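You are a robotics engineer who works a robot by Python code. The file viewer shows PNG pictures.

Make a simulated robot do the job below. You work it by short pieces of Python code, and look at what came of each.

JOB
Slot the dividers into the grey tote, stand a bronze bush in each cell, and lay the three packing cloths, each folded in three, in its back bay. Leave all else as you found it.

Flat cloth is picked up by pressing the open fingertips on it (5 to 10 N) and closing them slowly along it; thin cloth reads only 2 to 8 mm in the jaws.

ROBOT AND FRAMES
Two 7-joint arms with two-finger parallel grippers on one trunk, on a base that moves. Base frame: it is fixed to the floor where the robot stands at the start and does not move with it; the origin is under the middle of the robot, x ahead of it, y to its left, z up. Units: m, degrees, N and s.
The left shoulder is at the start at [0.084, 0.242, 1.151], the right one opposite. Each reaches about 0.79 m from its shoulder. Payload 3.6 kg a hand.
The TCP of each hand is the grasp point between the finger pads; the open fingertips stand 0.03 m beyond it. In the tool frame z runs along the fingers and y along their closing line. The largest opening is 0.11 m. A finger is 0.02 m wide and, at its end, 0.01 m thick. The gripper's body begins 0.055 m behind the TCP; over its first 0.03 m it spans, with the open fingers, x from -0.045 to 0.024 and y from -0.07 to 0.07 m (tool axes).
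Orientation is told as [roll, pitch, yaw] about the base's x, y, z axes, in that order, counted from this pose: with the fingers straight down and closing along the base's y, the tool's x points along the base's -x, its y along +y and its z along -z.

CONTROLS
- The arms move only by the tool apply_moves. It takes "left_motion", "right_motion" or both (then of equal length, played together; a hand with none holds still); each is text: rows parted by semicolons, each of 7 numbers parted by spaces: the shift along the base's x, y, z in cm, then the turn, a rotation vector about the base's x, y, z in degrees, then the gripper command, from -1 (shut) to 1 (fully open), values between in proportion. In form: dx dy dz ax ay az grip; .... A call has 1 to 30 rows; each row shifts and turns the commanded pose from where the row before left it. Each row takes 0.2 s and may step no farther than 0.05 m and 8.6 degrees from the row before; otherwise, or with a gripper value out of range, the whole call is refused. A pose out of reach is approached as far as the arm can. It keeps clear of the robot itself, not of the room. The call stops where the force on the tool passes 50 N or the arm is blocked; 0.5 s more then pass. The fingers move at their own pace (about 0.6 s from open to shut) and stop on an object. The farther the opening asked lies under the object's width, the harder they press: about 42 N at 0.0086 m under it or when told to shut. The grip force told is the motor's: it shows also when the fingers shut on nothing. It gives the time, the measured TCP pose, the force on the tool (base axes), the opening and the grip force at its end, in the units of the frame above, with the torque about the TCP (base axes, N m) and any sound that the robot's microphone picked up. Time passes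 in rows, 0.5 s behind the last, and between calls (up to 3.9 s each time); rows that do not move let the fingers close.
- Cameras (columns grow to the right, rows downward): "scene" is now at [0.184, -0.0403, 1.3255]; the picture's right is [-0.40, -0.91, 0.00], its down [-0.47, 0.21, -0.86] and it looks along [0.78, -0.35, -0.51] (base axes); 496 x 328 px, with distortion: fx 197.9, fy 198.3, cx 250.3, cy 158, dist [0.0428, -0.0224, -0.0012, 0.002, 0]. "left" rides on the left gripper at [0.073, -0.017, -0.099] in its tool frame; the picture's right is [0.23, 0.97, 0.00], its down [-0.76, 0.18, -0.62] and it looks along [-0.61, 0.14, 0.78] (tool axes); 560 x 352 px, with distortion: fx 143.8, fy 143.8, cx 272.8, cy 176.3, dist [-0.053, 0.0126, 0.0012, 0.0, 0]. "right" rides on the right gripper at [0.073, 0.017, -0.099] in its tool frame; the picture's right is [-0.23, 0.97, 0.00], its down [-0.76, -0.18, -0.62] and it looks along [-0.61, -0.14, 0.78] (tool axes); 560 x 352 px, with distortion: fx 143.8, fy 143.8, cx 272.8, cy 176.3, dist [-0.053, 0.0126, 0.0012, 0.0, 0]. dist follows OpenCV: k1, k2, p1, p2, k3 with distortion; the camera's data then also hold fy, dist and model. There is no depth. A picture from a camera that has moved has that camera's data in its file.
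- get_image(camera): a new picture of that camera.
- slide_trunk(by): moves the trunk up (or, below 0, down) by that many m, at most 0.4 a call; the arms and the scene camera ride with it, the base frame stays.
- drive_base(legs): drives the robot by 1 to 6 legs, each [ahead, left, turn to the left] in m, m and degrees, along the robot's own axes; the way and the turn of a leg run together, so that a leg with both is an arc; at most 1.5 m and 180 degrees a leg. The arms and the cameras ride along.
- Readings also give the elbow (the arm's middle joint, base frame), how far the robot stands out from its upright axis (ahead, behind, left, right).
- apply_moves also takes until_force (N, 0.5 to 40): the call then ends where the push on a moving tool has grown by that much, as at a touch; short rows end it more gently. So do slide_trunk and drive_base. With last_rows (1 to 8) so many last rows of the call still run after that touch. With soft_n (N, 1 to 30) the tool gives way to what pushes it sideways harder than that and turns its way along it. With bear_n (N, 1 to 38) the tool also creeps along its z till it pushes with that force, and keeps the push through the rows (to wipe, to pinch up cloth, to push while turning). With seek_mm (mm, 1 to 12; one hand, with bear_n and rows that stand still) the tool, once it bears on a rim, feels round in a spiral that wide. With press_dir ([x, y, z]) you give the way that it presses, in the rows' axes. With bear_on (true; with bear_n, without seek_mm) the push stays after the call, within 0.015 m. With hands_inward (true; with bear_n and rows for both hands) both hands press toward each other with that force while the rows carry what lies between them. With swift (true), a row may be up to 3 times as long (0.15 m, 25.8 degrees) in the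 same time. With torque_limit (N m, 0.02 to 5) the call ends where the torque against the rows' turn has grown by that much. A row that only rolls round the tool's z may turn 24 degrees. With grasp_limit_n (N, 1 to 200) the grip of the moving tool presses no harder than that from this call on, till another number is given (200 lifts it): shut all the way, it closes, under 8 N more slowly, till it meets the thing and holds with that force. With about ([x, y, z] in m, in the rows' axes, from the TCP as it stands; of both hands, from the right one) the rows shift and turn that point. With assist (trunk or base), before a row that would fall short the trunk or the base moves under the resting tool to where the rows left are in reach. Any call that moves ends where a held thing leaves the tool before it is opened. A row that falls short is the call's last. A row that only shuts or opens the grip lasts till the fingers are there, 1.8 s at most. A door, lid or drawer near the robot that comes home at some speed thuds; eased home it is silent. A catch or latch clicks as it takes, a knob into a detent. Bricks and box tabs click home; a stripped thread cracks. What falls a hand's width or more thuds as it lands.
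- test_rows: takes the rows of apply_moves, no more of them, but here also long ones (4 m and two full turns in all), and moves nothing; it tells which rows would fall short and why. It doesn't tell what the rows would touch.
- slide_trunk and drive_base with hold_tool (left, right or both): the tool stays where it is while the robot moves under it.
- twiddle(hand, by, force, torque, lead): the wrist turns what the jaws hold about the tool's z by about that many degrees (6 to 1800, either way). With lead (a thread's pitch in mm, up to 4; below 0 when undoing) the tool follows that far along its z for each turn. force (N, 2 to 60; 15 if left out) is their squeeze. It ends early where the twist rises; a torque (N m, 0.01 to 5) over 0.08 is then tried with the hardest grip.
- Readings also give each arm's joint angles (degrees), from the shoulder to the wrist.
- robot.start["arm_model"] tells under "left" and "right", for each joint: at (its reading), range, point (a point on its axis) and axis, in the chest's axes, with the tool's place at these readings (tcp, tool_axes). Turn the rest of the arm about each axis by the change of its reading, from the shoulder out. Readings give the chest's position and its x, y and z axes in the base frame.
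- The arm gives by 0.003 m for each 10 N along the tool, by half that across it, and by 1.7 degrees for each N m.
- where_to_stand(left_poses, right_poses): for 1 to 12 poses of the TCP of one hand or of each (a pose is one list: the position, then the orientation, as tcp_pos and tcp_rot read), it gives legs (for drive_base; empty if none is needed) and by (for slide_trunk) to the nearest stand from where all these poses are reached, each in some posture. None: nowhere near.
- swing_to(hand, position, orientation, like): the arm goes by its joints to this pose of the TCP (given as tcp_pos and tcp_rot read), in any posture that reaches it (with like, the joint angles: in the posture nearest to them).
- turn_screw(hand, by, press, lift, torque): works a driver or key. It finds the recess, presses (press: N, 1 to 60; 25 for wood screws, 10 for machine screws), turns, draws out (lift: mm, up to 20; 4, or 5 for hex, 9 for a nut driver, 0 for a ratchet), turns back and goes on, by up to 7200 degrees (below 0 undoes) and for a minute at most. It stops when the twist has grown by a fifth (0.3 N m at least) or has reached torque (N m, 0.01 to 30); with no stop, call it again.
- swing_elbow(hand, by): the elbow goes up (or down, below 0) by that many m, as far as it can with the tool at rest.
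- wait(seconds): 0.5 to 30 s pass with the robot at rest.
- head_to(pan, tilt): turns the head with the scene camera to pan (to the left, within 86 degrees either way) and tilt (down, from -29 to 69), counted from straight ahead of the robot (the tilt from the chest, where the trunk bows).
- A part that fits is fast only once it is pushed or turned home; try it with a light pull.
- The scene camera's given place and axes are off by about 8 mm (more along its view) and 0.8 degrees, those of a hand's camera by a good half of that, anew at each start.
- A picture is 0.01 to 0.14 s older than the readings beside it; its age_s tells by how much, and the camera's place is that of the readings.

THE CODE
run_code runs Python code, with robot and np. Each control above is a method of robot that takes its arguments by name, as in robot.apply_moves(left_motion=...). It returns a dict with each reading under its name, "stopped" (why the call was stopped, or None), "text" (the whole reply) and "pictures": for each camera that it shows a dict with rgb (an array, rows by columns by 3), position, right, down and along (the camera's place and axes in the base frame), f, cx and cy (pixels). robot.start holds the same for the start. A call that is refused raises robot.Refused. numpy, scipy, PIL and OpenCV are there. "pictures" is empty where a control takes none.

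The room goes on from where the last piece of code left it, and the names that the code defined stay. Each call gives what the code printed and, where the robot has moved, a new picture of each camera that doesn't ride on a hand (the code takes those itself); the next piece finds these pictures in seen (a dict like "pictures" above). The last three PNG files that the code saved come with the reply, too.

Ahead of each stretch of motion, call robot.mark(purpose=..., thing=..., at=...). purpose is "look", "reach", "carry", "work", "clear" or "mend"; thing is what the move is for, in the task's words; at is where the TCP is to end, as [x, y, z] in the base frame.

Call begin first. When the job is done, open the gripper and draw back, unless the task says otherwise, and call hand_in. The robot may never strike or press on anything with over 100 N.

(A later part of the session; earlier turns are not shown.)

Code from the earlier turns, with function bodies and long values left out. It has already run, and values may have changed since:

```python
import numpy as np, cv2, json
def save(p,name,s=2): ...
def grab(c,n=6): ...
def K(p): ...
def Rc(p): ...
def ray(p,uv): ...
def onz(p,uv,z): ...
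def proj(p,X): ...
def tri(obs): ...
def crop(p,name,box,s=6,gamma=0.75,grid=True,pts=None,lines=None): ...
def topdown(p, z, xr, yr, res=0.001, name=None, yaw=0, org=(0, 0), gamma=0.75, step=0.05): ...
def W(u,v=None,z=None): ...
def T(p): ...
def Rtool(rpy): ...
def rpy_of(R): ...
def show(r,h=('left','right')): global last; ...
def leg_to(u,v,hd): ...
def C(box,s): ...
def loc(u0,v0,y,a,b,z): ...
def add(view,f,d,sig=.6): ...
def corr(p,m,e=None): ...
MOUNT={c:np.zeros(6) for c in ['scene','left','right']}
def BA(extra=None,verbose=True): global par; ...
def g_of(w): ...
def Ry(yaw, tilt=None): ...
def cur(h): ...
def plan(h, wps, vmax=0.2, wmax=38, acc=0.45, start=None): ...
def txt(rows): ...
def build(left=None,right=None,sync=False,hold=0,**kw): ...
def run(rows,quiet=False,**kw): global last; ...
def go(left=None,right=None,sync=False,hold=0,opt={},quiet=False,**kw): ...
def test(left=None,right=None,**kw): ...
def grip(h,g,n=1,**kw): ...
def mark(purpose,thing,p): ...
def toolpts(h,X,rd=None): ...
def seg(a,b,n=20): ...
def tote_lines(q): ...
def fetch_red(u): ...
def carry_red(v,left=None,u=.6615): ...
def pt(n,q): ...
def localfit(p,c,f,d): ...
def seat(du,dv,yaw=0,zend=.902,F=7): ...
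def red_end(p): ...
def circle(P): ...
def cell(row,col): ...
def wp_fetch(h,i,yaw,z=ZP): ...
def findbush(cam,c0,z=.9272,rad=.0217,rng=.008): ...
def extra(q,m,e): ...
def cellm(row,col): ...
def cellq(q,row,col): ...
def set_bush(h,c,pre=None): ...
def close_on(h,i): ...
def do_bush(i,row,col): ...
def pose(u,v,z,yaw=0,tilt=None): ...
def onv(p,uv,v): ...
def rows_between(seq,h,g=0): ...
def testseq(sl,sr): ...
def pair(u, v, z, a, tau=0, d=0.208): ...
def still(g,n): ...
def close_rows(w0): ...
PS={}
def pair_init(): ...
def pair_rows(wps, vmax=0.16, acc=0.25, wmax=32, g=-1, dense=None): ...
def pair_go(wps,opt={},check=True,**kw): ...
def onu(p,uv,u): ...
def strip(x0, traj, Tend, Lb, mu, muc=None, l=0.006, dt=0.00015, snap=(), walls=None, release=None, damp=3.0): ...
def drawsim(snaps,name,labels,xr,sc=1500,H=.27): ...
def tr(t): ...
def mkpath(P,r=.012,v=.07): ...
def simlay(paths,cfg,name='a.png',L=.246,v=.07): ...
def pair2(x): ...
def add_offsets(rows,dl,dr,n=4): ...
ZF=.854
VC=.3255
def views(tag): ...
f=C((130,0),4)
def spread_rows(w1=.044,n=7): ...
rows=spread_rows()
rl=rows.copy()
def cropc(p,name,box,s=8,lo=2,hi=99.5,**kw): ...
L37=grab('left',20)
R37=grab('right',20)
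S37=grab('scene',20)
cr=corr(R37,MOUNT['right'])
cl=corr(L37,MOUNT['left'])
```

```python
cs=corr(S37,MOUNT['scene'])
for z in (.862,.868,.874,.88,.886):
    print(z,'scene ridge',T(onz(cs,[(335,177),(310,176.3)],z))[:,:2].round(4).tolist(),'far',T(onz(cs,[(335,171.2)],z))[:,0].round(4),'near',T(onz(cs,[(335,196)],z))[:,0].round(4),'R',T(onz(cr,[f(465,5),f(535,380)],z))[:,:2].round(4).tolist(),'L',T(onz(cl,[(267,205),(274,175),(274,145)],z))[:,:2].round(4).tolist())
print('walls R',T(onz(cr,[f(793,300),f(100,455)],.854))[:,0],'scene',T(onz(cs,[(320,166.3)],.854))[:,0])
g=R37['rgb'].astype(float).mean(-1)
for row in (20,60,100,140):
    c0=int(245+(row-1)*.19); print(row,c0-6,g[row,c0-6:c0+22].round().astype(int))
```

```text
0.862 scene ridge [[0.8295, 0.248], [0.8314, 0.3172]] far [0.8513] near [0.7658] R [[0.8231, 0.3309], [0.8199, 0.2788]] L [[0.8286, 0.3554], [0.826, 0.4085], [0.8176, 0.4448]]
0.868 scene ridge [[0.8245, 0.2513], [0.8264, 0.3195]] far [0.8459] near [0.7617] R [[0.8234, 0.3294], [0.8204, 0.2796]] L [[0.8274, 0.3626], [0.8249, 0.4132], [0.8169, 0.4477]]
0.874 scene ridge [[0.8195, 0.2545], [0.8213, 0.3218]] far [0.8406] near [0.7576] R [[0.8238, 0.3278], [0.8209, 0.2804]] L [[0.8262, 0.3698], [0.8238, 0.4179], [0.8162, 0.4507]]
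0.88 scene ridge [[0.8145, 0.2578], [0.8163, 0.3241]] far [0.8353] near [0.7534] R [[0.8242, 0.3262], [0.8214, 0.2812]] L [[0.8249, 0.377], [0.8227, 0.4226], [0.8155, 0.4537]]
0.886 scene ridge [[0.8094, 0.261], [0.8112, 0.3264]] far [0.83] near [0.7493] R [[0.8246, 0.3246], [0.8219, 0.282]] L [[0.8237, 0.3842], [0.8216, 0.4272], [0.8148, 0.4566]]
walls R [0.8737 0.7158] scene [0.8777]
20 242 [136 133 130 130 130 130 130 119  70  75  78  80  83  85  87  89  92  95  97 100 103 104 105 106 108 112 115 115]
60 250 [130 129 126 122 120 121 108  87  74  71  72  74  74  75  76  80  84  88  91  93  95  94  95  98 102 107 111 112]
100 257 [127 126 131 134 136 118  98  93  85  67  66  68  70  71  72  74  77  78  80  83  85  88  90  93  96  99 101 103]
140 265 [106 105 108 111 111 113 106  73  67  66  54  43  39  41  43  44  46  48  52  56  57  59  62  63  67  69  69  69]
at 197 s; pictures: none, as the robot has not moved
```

```python
def strip2(x0,pins,traj,Tend,Lb,mu,l,snap=(),walls=None,release=None,dt=1.5e-4,damp=3.,floor=None):
    x=x0.copy(); Bn,N,_=x.shape; v=np.zeros_like(x); m=l; g=9.81; k=400/l; kb=(g*np.array(Lb)**3/l**3)[:,None,None]
    mu=np.array(mu)[:,None]; kc=m*1e6; th=.002; out=[]; si=0
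    I=np.arange(N); far=np.abs(I[:,None]-(I[None,:-1]+.5))>2; bi=np.arange(Bn)[:,None]
    for s in range(int(Tend/dt)+1):
        t=s*dt
        if s%40==0:
            mid=(x[:,1:]+x[:,:-1])/2; D=((x[:,:,None]-mid[:,None])**2).sum(-1)+~far*9; J=D.argmin(-1); near=D.min(-1)<.007**2
        F=-damp*m*v; F[...,1]-=m*g
        e=x[:,1:]-x[:,:-1]; n=np.sqrt((e**2).sum(-1,keepdims=True)); e=e/n
        fs=(k*(n-l)+3*((v[:,1:]-v[:,:-1])*e).sum(-1,keepdims=True))*e; F[:,:-1]+=fs; F[:,1:]-=fs
        ang=np.arctan2(e[:,:-1,0]*e[:,1:,1]-e[:,:-1,1]*e[:,1:,0],(e[:,:-1]*e[:,1:]).sum(-1))[...,None]*kb*l
        nn=np.stack([-e[...,1],e[...,0]],-1); a=ang*nn[:,:-1]; b=ang*nn[:,1:]
        F[:,:-2]-=a; F[:,1:-1]+=a+b; F[:,2:]-=b
        p0=x[bi,J]; ee=e[bi,J]; w=np.clip(((x-p0)*ee).sum(-1)/l,0,1)[...,None]; d=x-p0-w*l*ee; dn=np.sqrt((d**2).sum(-1))+1e-9; d/=dn[...,None]
        vr=v-(v[bi,J]*(1-w)+v[bi,J+1]*w); fn=np.maximum(kc*(th-dn)-2*(vr*d).sum(-1),0)*(dn<th)*near; tt=np.stack([-d[...,1],d[...,0]],-1); vt=(vr*tt).sum(-1)
        fc=fn[...,None]*d-(np.sign(vt)*np.minimum(mu*fn,np.abs(vt)*m/dt*.15))[...,None]*tt
        F+=fc; idx=(bi*N+J).ravel()
        for c in (0,1): F[...,c]-=(np.bincount(idx,(fc[...,c]*(1-w[...,0])).ravel(),Bn*N)+np.bincount(idx+1,(fc[...,c]*w[...,0]).ravel(),Bn*N)).reshape(Bn,N)
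        y0=.001+(0 if floor is None else np.interp(x[...,0],*floor)); sl=0 if floor is None else (np.interp(x[...,0]+.001,*floor)-np.interp(x[...,0]-.001,*floor))/.002
        cn=1/np.sqrt(1+sl**2); vn=(v[...,1]-sl*v[...,0])*cn; vt=(v[...,0]+sl*v[...,1])*cn
        fn=np.maximum(kc*(y0-x[...,1])*cn-4*vn,0)*(x[...,1]<y0); ft=-np.sign(vt)*np.minimum(mu*fn,np.abs(vt)*m/dt*.4)
        F[...,0]+=(ft-fn*sl)*cn; F[...,1]+=(fn+ft*sl)*cn
        if walls: F[...,0]+=kc*(np.maximum(walls[0]-x[...,0],0)-np.maximum(x[...,0]-walls[1],0))*(x[...,1]<.05)
        v+=F/m*dt; x+=v*dt
        if release is None or t<release: x[:,pins]=traj(t); v[:,pins]=0
        if si<len(snap) and t>=snap[si]: out.append(x.copy()); si+=1
    return out+[x]
def simlay2(paths,cfg,name='a.png',ka=17,npl=2,v=.07,floor=None,tilt=25):
    # 51 nodes over 0.30 m, node 0 = edge of the short flap, apex at node ka, npl nodes of each leg in the jaws
    N=51; l=.006; items=[(P,c) for P in paths for c in cfg]; XT=[mkpath(P,v=v) for P,c in items]; Tm=max(t[-1] for X,t in XT)+.3
    tg=np.arange(0,Tm+1.1,.001); G=np.stack([np.stack([np.interp(tg,t,X[:,k]) for k in (0,1)],1) for X,t in XT],1)
    j=np.arange(N)-ka; rel=np.c_[-np.sign(j)*.0015,(npl-np.abs(j))*l]; pins=np.arange(ka-npl,ka+npl+1)
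    x0=G[0][:,None,:]+rel[None]
    def tr(t):
        i=int(t/.001); w=t/.001-i; a=np.radians(tilt)*min(1,t/1.); Rm=np.array([[np.cos(a),-np.sin(a)],[np.sin(a),np.cos(a)]])
        return (G[i]*(1-w)+G[i+1]*w)[:,None,:]+(rel[pins]@Rm.T)[None]
    o=strip2(x0,pins,tr,Tm+1,[c[0] for P,c in items],[c[1] for P,c in items],l,snap=np.arange(.6,Tm,.6),walls=(.72,.877),release=Tm,floor=floor); lab=[]
    for b,(P,c) in enumerate(items):
        x=o[-1][b,::-1]; s=np.arange(N)*l; i1=np.argmax(np.where(s<.16,x[:,0],0)); i2=np.argmin(np.where(s>s[i1],x[:,0],9))
        print(b//len(cfg),c,'end %.3f  crease1 s %.3f u %.3f  crease2 s %.3f u %.3f  top edge u %.3f  hmax %.3f'%(x[0,0],s[i1],x[i1,0],s[i2],x[i2,0],x[-1,0],x[:,1].max())); lab.append('%d %s'%(b//len(cfg),c))
    drawsim(o,name,lab,(.72,.88),H=.21); return o
cfg2=[(.008,.8),(.011,.5),(.011,.8),(.015,.8)]
o=simlay2([[(.742,.196),(.78,.176),(.865,.092),(.79,.04),(.762,.014)],[(.742,.196),(.78,.176),(.858,.102),(.80,.066),(.762,.014)],[(.742,.196),(.78,.176),(.85,.108),(.80,.075),(.76,.014)]],cfg2)
```

```text
0 (0.008, 0.8) end 0.751  crease1 s 0.096 u 0.847  crease2 s 0.198 u 0.749  top edge u 0.849  hmax 0.010
0 (0.011, 0.5) end 0.752  crease1 s 0.096 u 0.846  crease2 s 0.198 u 0.749  top edge u 0.848  hmax 0.013
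0 (0.011, 0.8) end 0.751  crease1 s 0.096 u 0.845  crease2 s 0.198 u 0.749  top edge u 0.849  hmax 0.013
0 (0.015, 0.8) end 0.751  crease1 s 0.096 u 0.844  crease2 s 0.198 u 0.749  top edge u 0.845  hmax 0.016
1 (0.008, 0.8) end 0.752  crease1 s 0.096 u 0.848  crease2 s 0.198 u 0.750  top edge u 0.851  hmax 0.010
1 (0.011, 0.5) end 0.754  crease1 s 0.090 u 0.844  crease2 s 0.192 u 0.749  top edge u 0.850  hmax 0.013
1 (0.011, 0.8) end 0.754  crease1 s 0.096 u 0.844  crease2 s 0.192 u 0.749  top edge u 0.850  hmax 0.013
1 (0.015, 0.8) end 0.752  crease1 s 0.096 u 0.844  crease2 s 0.198 u 0.749  top edge u 0.844  hmax 0.016
2 (0.008, 0.8) end 0.753  crease1 s 0.084 u 0.837  crease2 s 0.198 u 0.732  top edge u 0.833  hmax 0.008
2 (0.011, 0.5) end 0.755  crease1 s 0.090 u 0.845  crease2 s 0.192 u 0.747  top edge u 0.847  hmax 0.013
2 (0.011, 0.8) end 0.755  crease1 s 0.090 u 0.845  crease2 s 0.192 u 0.747  top edge u 0.848  hmax 0.013
2 (0.015, 0.8) end 0.752  crease1 s 0.096 u 0.843  crease2 s 0.198 u 0.746  top edge u 0.841  hmax 0.017
at 197 s; pictures: a.png
```

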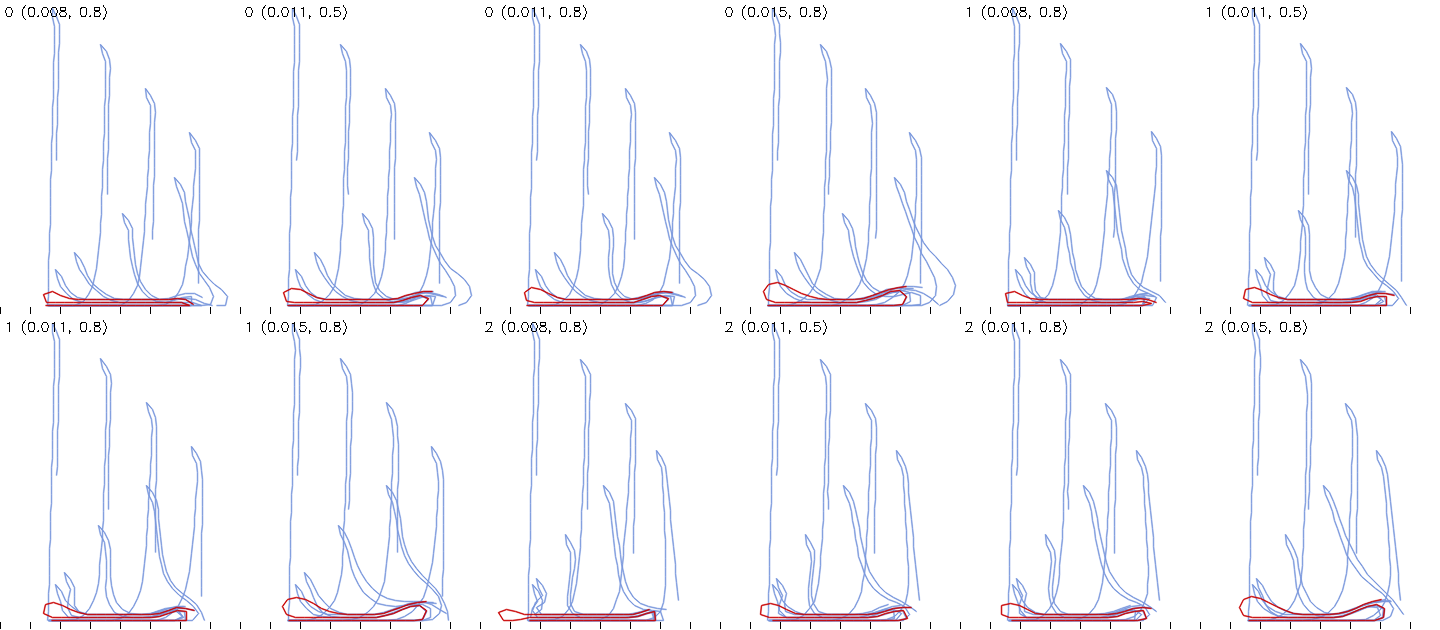

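```python
mark('mend','cream packing cloth',(.847,.42,.886))
pl,_=cur('left'); pr,_=cur('right')
go(left=[dict(p=pl+[0,0,.024],r=.012),dict(p=(.847,.42,.908),g=g_of(.018))],right=[dict(p=pr+[0,0,.022],r=.012),dict(p=(.8435,.228,.910),g=g_of(.018))],vmax=.08,sync=True)
L38=grab('left',16); R38=grab('right',16); S38=grab('scene',16)
cropc(L38,'a.png',(175,95,335,215),8,lo=5); cropc(R38,'b.png',(170,60,340,200),8,lo=5); cropc(S38,'c.png',(250,155,375,210),11,lo=15)
```

```text
t 198.3 stopped: None
left uvz [0.8475 0.4201 0.9081] rpy [-0.2, -0.2, -104.2] F [ 0.1 -0.2 -0.3] M [0.01 0.02 0.  ] w 0.0178 gf 0.0 q [94.2, -6.8, -89.9, 53.0, 118.1, -105.3, 2.8]
right uvz [0.8431 0.2274 0.9098] rpy [0.1, -0.1, -104.2] F [-0.4  0.2 -0.4] M [-0.03 -0.05  0.  ] w 0.0178 gf 0.1 q [103.1, 42.7, -103.0, 88.7, -116.2, 94.4, -72.5]
   ["left joints allow a turn about the tool's z of: [180.0, -190.0]", "right joints allow a turn about the tool's z of: [270.0, -100.0]"]
at 198 s; pictures: scene, a.png, b.png, c.png
```

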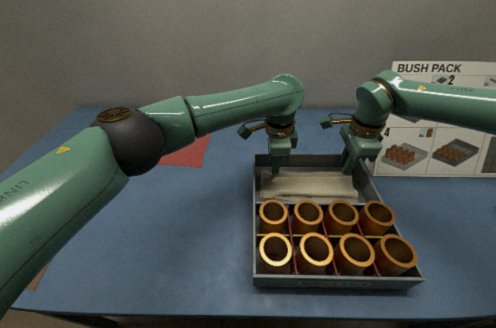

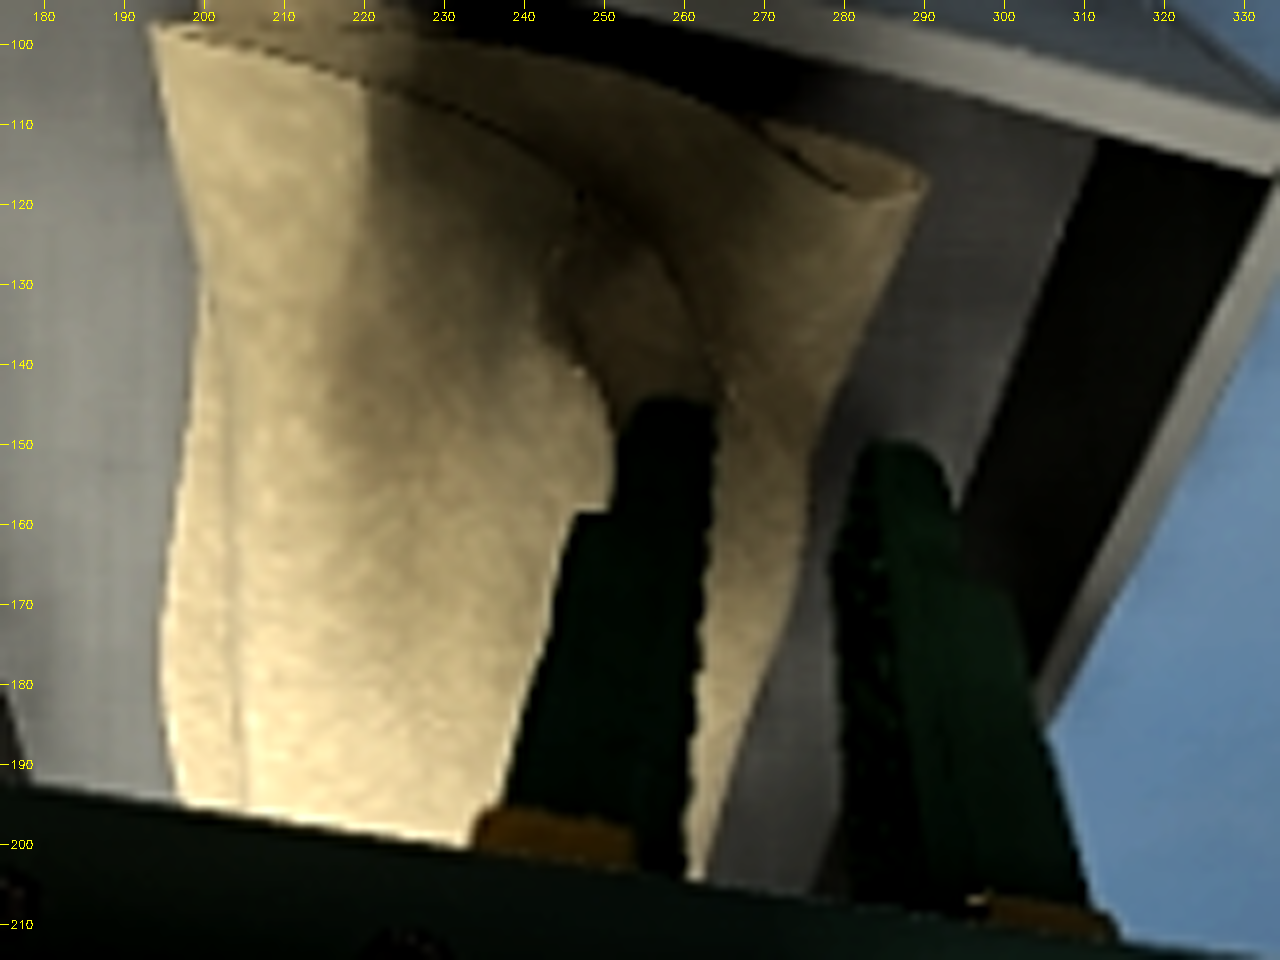

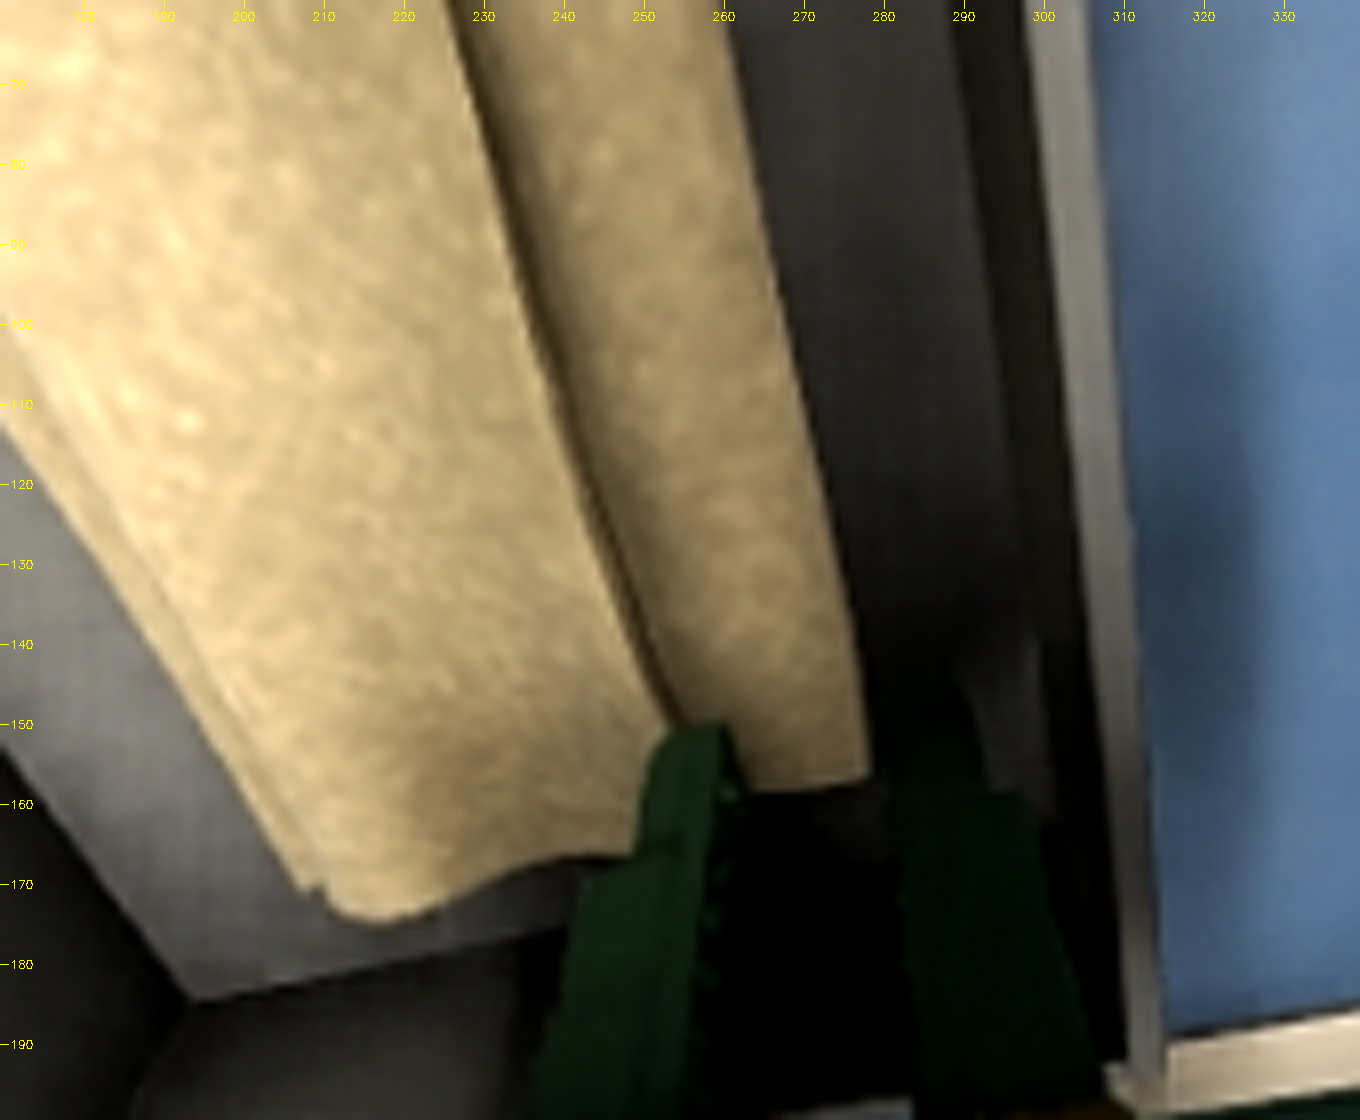

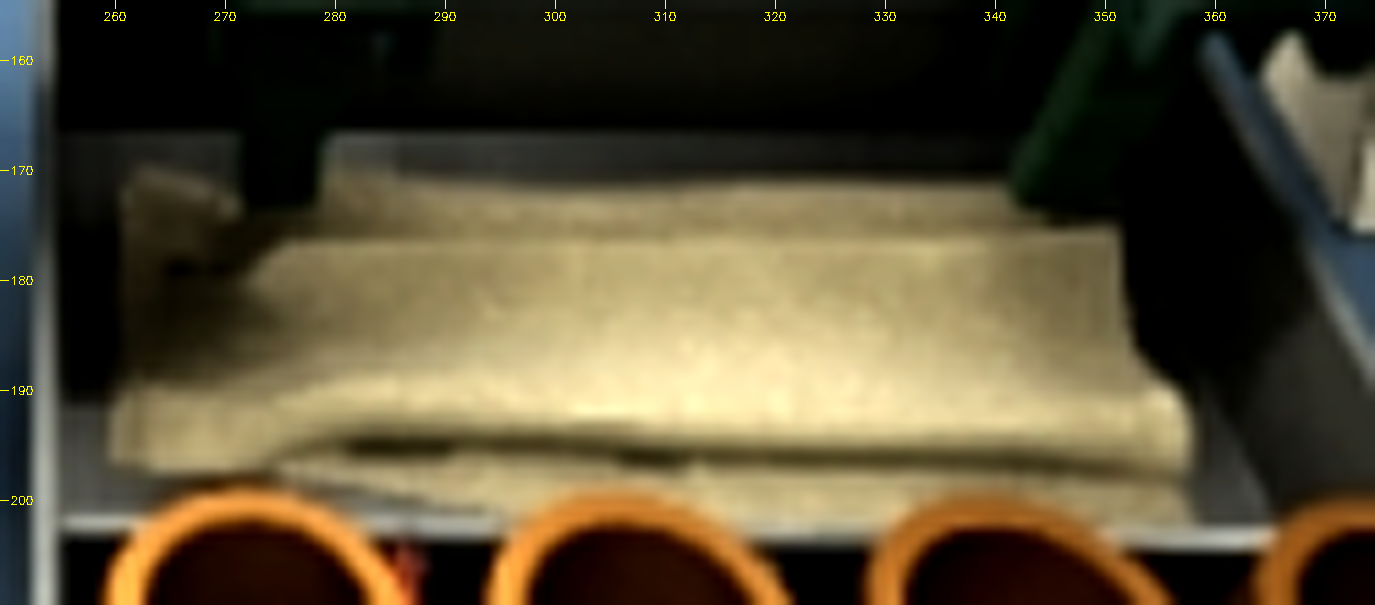

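```python
cl=corr(L38,MOUNT['left']); cr=corr(R38,MOUNT['right']); fl=C((175,95),8); fr=C((170,60),8)
print('L crease',T(onz(cl,[fl(928,185),fl(850,370),fl(808,470),fl(798,600),fl(750,730),fl(705,880)],.858))[:,:2].round(4).tolist())
print('L hem',T(onz(cl,[fl(540,290),fl(610,420),fl(610,500)],.866))[:,:2].round(4).tolist(),'tab',T(onz(cl,[fl(660,250),fl(730,390)],.862))[:,:2].round(4).tolist())
print('L wall',T(onz(cl,[fl(1097,142),fl(960,505)],.854))[:,:2].round(4).tolist(),T(onz(cl,[fl(1270,182),fl(1045,680)],.904))[:,:2].round(4).tolist())
print('R crease',T(onz(cr,[fr(725,5),fr(810,420),fr(870,775)],.860))[:,:2].round(4).tolist(),'hem',T(onz(cr,[fr(450,5),fr(560,400),fr(672,720)],.866))[:,:2].round(4).tolist())
print('R wall',T(onz(cr,[fr(1025,5),fr(1122,1050)],.904))[:,:2].round(4).tolist())
```

```text
L crease [[0.8583, 0.4562], [0.8551, 0.4292], [0.8531, 0.4122], [0.8572, 0.3882], [0.8554, 0.3582], [0.8549, 0.3156]]
L hem [[0.8123, 0.4347], [0.8235, 0.4182], [0.8252, 0.4054]] tab [[0.8264, 0.4417], [0.839, 0.4243]]
L wall [[0.8785, 0.4654], [0.8784, 0.4092]] [[0.8797, 0.476], [0.8809, 0.4166]]
R crease [[0.8509, 0.3072], [0.8498, 0.2647], [0.8466, 0.213]] hem [[0.8247, 0.3134], [0.822, 0.2753], [0.822, 0.2316]]
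R wall [[0.875, 0.3007], [0.8739, 0.1915]]
at 198 s; pictures: none, as the robot has not moved
```

```python
mark('mend','cream packing cloth',(.850,.443,.886))
go(left=[dict(p=(.850,.443,.906),r=.008),dict(p=(.850,.443,.890))],right=[dict(p=(.8425,.231,.906),r=.004),dict(p=(.8425,.231,.893))],vmax=.06,sync=True,opt=dict(until_force=10),quiet=True)
g0=g_of(.018)
r=run({'left':still(g0,5),'right':still(g0,5)},bear_n=8)
L39=grab('left',8); R39=grab('right',8)
cropc(L39,'a.png',(215,105,335,195),10,lo=5); cropc(R39,'b.png',(215,95,335,190),10,lo=5)
```

```text
t 201.5 stopped: None
left uvz [0.8493 0.4426 0.8844] rpy [-0.2, -0.3, -104.1] F [ 1.1 -0.7  8.2] M [0.01 0.12 0.01] w 0.0175 gf 0.1 q [91.5, -2.9, -90.1, 56.3, 114.9, -102.8, 1.4]
right uvz [0.8431 0.2314 0.886 ] rpy [0.1, -0.1, -104.2] F [-0.7 -0.9  9.5] M [-0.08  0.15  0.02] w 0.0178 gf 0.5 q [100.1, 41.6, -103.1, 87.3, -116.9, 91.7, -71.2]
   ["left joints allow a turn about the tool's z of: [180.0, -190.0]", "right joints allow a turn about the tool's z of: [270.0, -100.0]"]
at 202 s; pictures: scene, a.png, b.png
```

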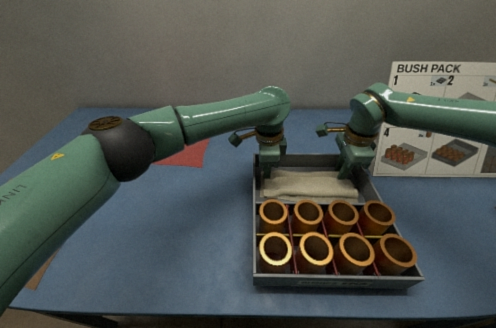

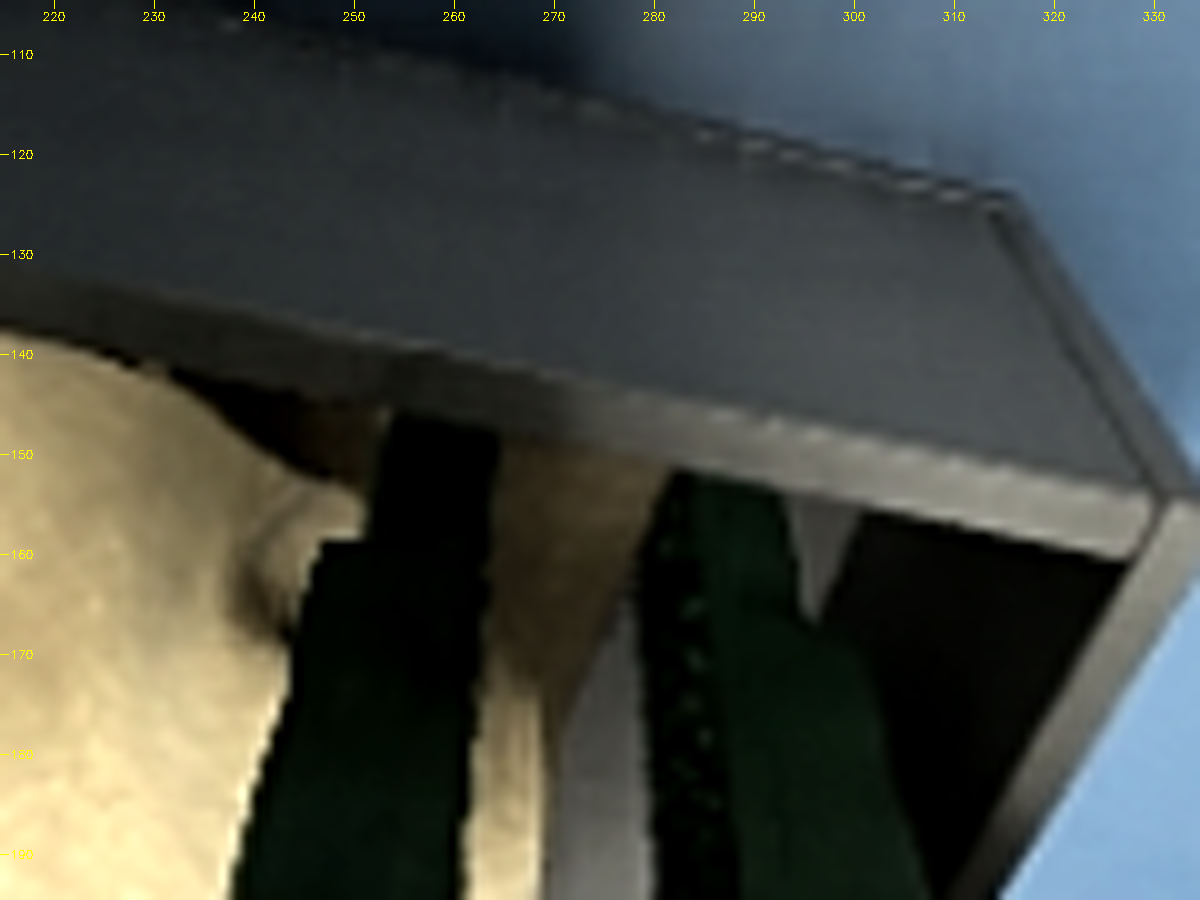

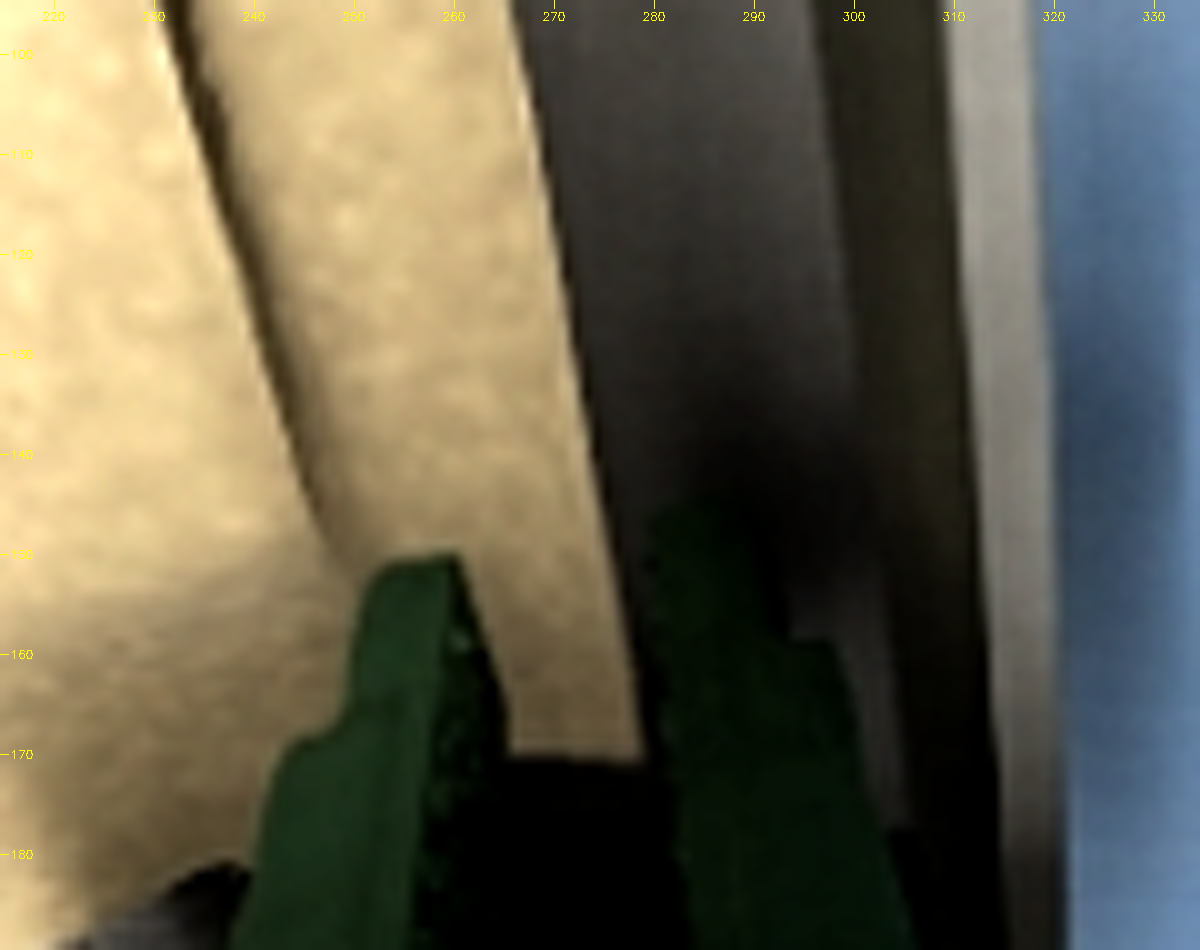

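```python
cr_=np.array([[0,0,0,0,0,0,g_of(w)] for w in (.0135,.009,.0045,0,0,0)],float)
r=run({'left':cr_,'right':cr_},bear_n=8)
L40=grab('left',8); R40=grab('right',8)
cropc(L40,'a.png',(215,105,335,195),10,lo=5); cropc(R40,'b.png',(215,95,335,190),10,lo=5)
```

```text
t 208.4 stopped: None
left uvz [0.8494 0.4429 0.8846] rpy [0.2, -0.3, -104.2] F [1.  0.1 6.7] M [-0.01  0.03  0.01] w 0.0043 gf 6.6 q [91.5, -2.8, -90.1, 56.7, 114.5, -102.8, 1.6]
right uvz [0.8423 0.232  0.8861] rpy [-0.1, 0.1, -104.1] F [-3.5  0.9  7.9] M [-0.04  0.11 -0.03] w 0.0026 gf 16.8 q [100.1, 41.7, -103.0, 87.4, -116.6, 91.7, -71.5]
   ["left joints allow a turn about the tool's z of: [180.0, -190.0]", "right joints allow a turn about the tool's z of: [270.0, -100.0]"]
at 208 s; pictures: scene, a.png, b.png
```

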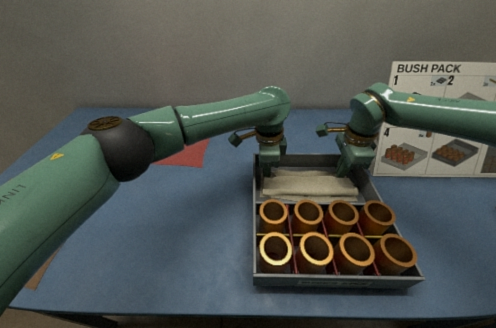

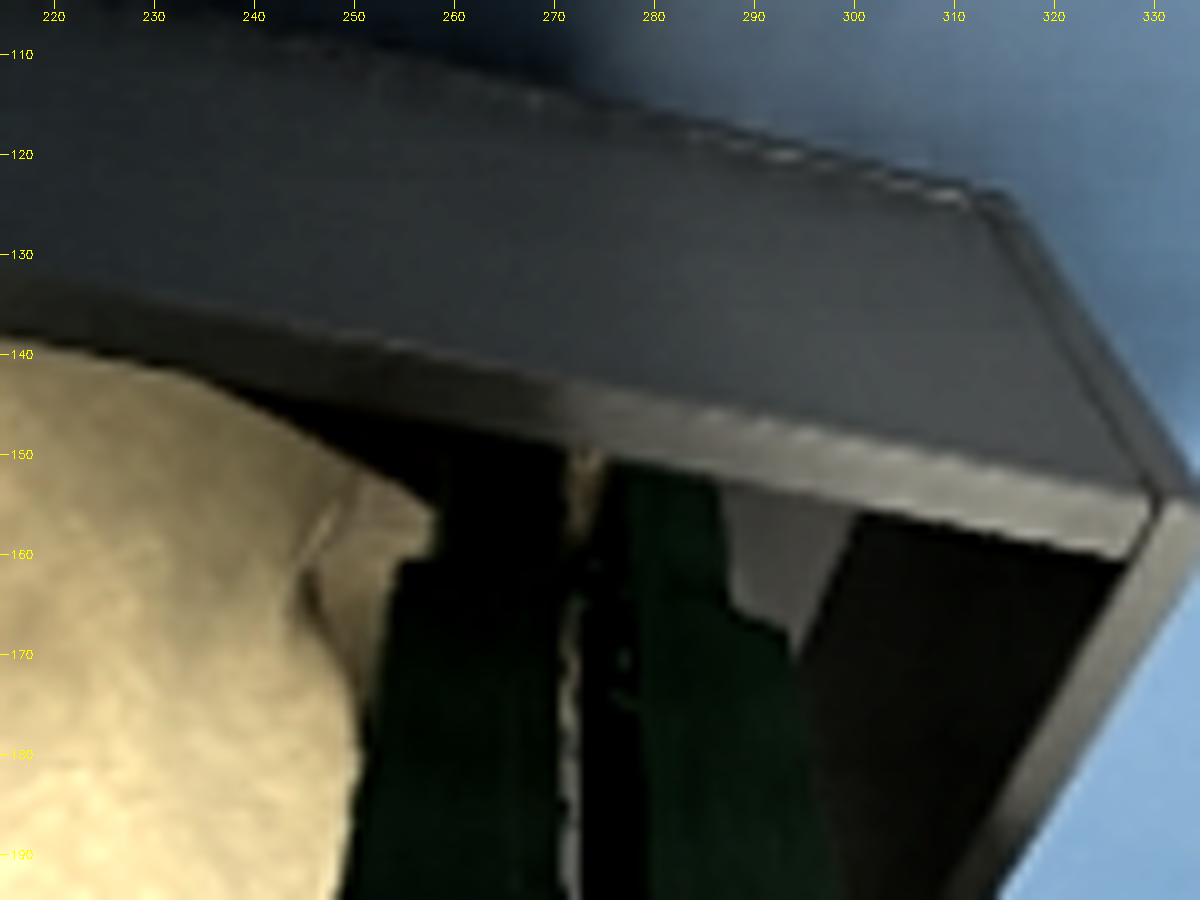

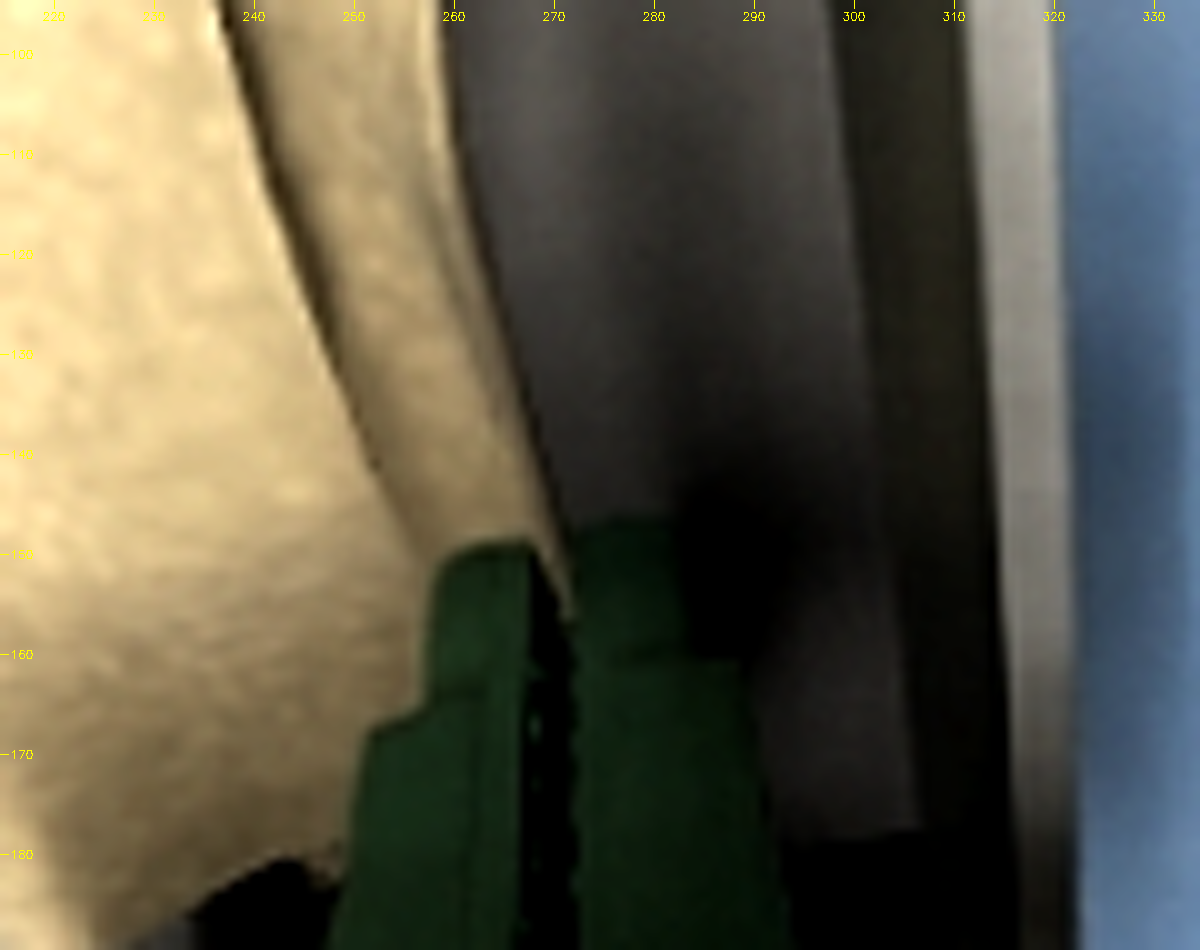

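```python
def pair_init90():
    (pl,Rl),(pr,Rr)=cur('left'),cur('right'); c=(pl+pr)/2; e=pl-pr
    PS.update(x=np.array([c[0],c[1],c[2]-.03,90,0]),d=abs(e[1]),dz=0,da=0)
r=run({'left':still(-1,2),'right':still(-1,2)})
pair_init90(); PS['x'][2]-=.0025; print(PS)
V0=PS['x'][1]
mark('mend','cream packing cloth',(.77,.443,1.10))
pair_go([(.838,V0,ZF+.07,90,4,.03),(.77,V0,ZF+.215,90,18)],vmax=.1,acc=.15)
views('41')
```

```text
t 208.9 stopped: None
left uvz [0.8494 0.4428 0.8846] rpy [0.2, -0.2, -104.2] F [0.8 0.3 7.1] M [-0.03  0.    0.  ] w 0.0043 gf 6.7 q [91.5, -2.8, -90.1, 56.7, 114.5, -102.8, 1.6]
right uvz [0.8423 0.232  0.8861] rpy [-0.1, 0.1, -104.0] F [-2.9  1.   7.4] M [-0.04  0.11 -0.03] w 0.0026 gf 16.5 q [100.1, 41.7, -103.0, 87.4, -116.6, 91.7, -71.5]
   ["left joints allow a turn about the tool's z of: [180.0, -190.0]", "right joints allow a turn about the tool's z of: [270.0, -100.0]"]
{'x': array([ 0.8459,  0.3374,  0.8529, 90.    ,  0.    ]), 'd': np.float64(0.210784640701253), 'dz': 0, 'da': 0, 'a0': 0}
rows 15
t 212.4 stopped: None
left uvz [0.7643 0.4424 1.0956] rpy [17.7, -0.3, -104.1] F [-0.1  0.1 -0.3] M [-0.01  0.02  0.  ] w 0.0017 gf 42.0 q [120.0, 7.1, -88.4, 94.4, 128.3, -111.4, 33.5]
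right uvz [0.7578 0.2316 1.0968] rpy [17.9, -0.2, -104.1] F [ 0.   0.  -0.5] M [-0.01 -0.01 -0.02] w 0.0026 gf 16.4 q [126.3, 57.4, -95.1, 120.5, -120.5, 108.8, -62.0]
   ["left joints allow a turn about the tool's z of: [230.0, -180.0]", "right joints allow a turn about the tool's z of: [260.0, -110.0]"]
at 215 s; pictures: scene, a.png, b.png, c.png
```

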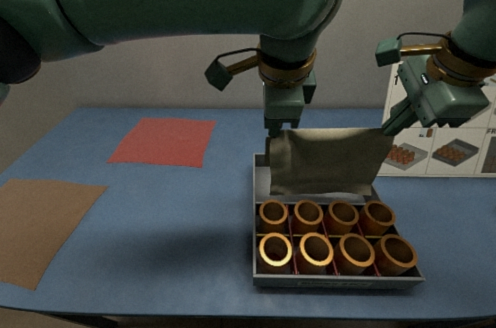

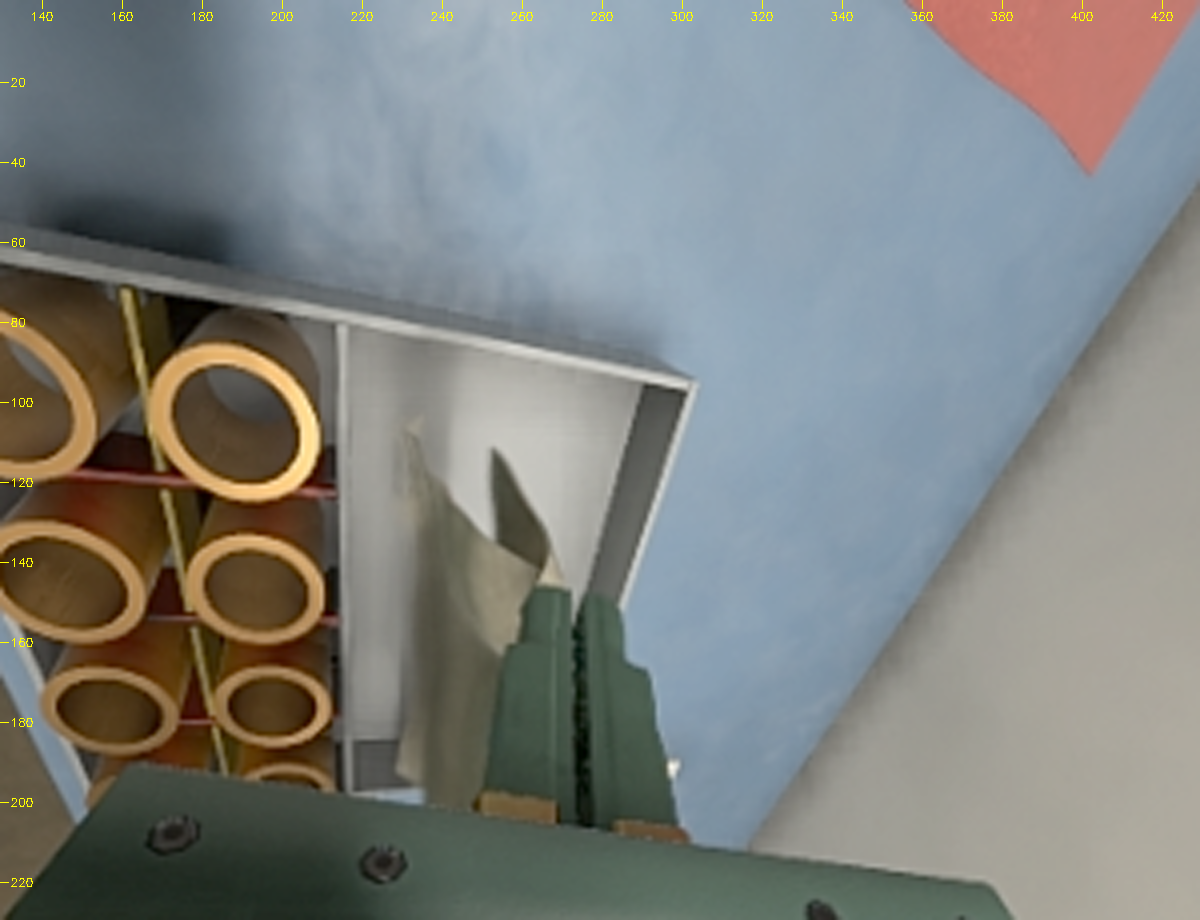

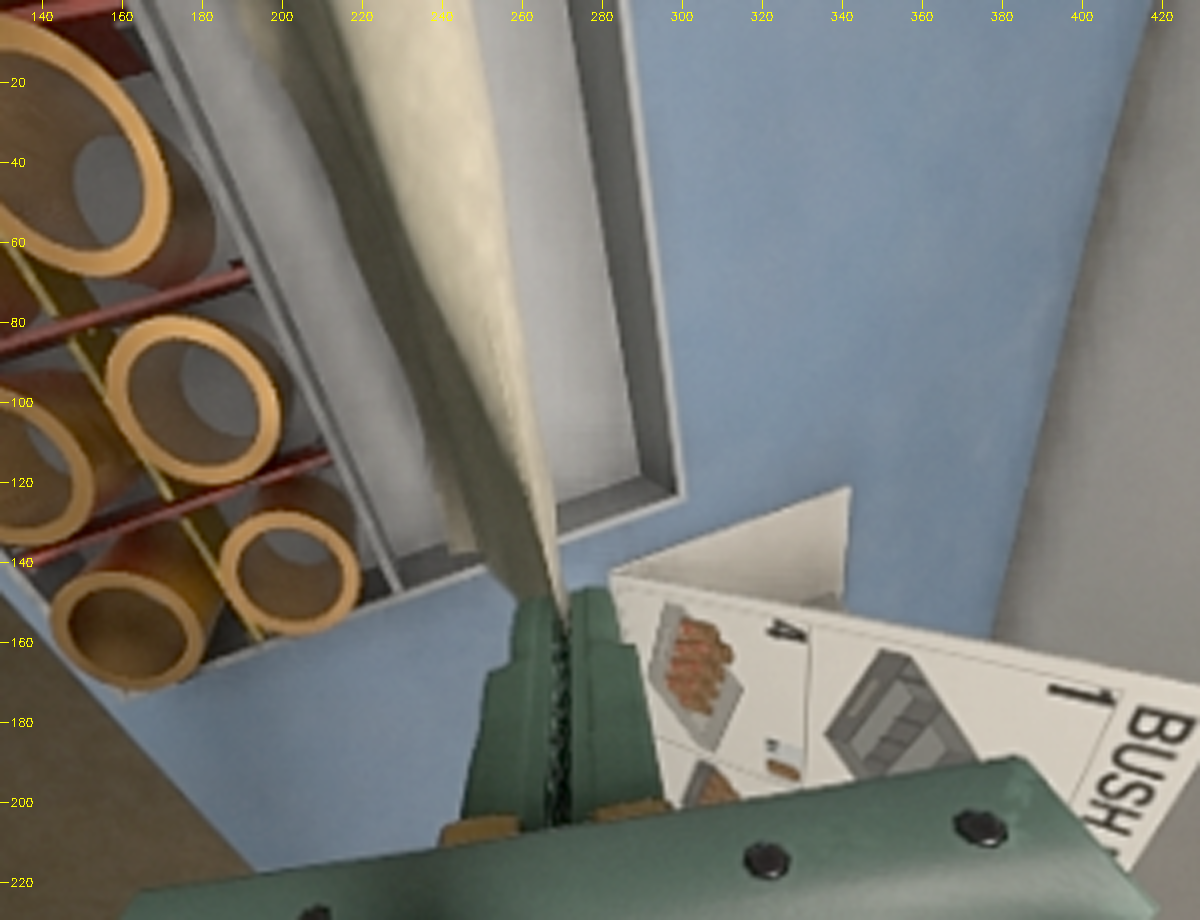

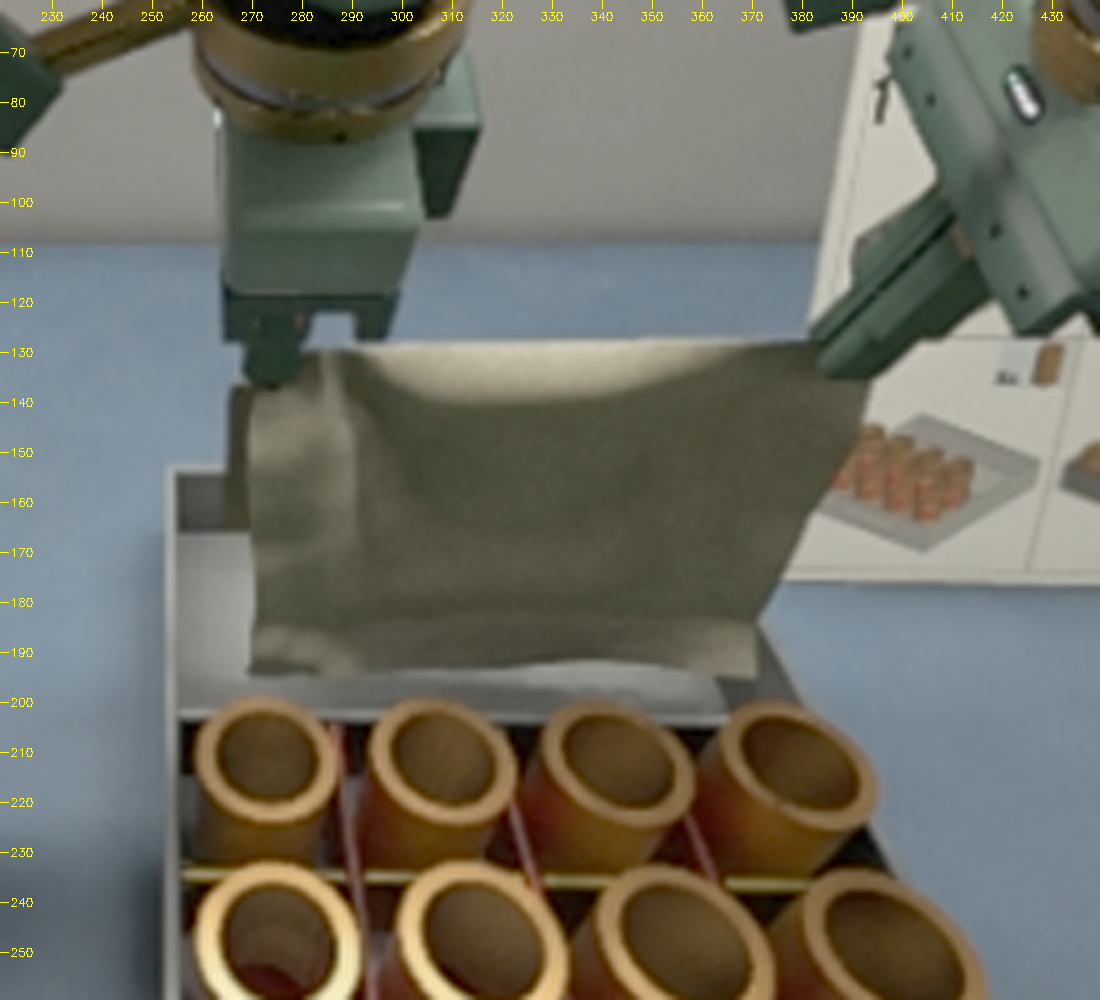

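```python
L41=grab('left',12); S41=grab('scene',12)
cl=corr(L41,MOUNT['left']); cr=corr(R41,MOUNT['right']); cs=corr(S41,MOUNT['scene']); f=C((130,0),4); fs=C((220,60),5)
for n,o in dict(bottomL=[(cl,f(417,416)),(cs,fs(250,671))],bottomR=[(cr,f(450,553)),(cs,fs(756,677))],bottomR2=[(cl,f(398,772)),(cs,fs(756,677))],flapL=[(cl,f(494,448)),(cs,fs(226,522))]).items():
    X,e=tri(o); print(n,T(X),e)
print('bottom',onu(cs,[fs(250,671),fs(350,675),fs(480,668),fs(590,659),fs(680,668),fs(756,677)],.758))
print('sides',onu(cs,[fs(250,430),fs(256,590),fs(870,385),fs(810,520),fs(758,620)],.768))
cropc(L41,'a.png',(215,95,305,205),9,lo=3); cropc(S41,'b.png',(255,118,400,205),9,lo=3)
```

```text
bottomL [0.7521 0.4395 0.8875] [array([0.2, 0.9]), array([-0.6,  0.2])]
bottomR [0.7448 0.1991 0.8978] [array([ 0. , -0.5]), array([0.5, 0.1])]
bottomR2 [0.753  0.192  0.8859] [array([0. , 0.1]), array([-0.1,  0.1])]
flapL [0.77   0.4552 0.9751] [array([0.2, 1.4]), array([-0.8,  0.3])]
bottom [[0.758  0.4371 0.8801]
 [0.758  0.3866 0.8774]
 [0.758  0.3232 0.8844]
 [0.758  0.2719 0.8928]
 [0.758  0.2263 0.8861]
 [0.758  0.1869 0.8792]]
sides [[0.768  0.4468 1.0322]
 [0.768  0.4371 0.9316]
 [0.768  0.2145 1.0552]
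 [0.768  0.2028 0.9813]
 [0.768  0.1954 0.9119]]
at 215 s; pictures: a.png, b.png
```

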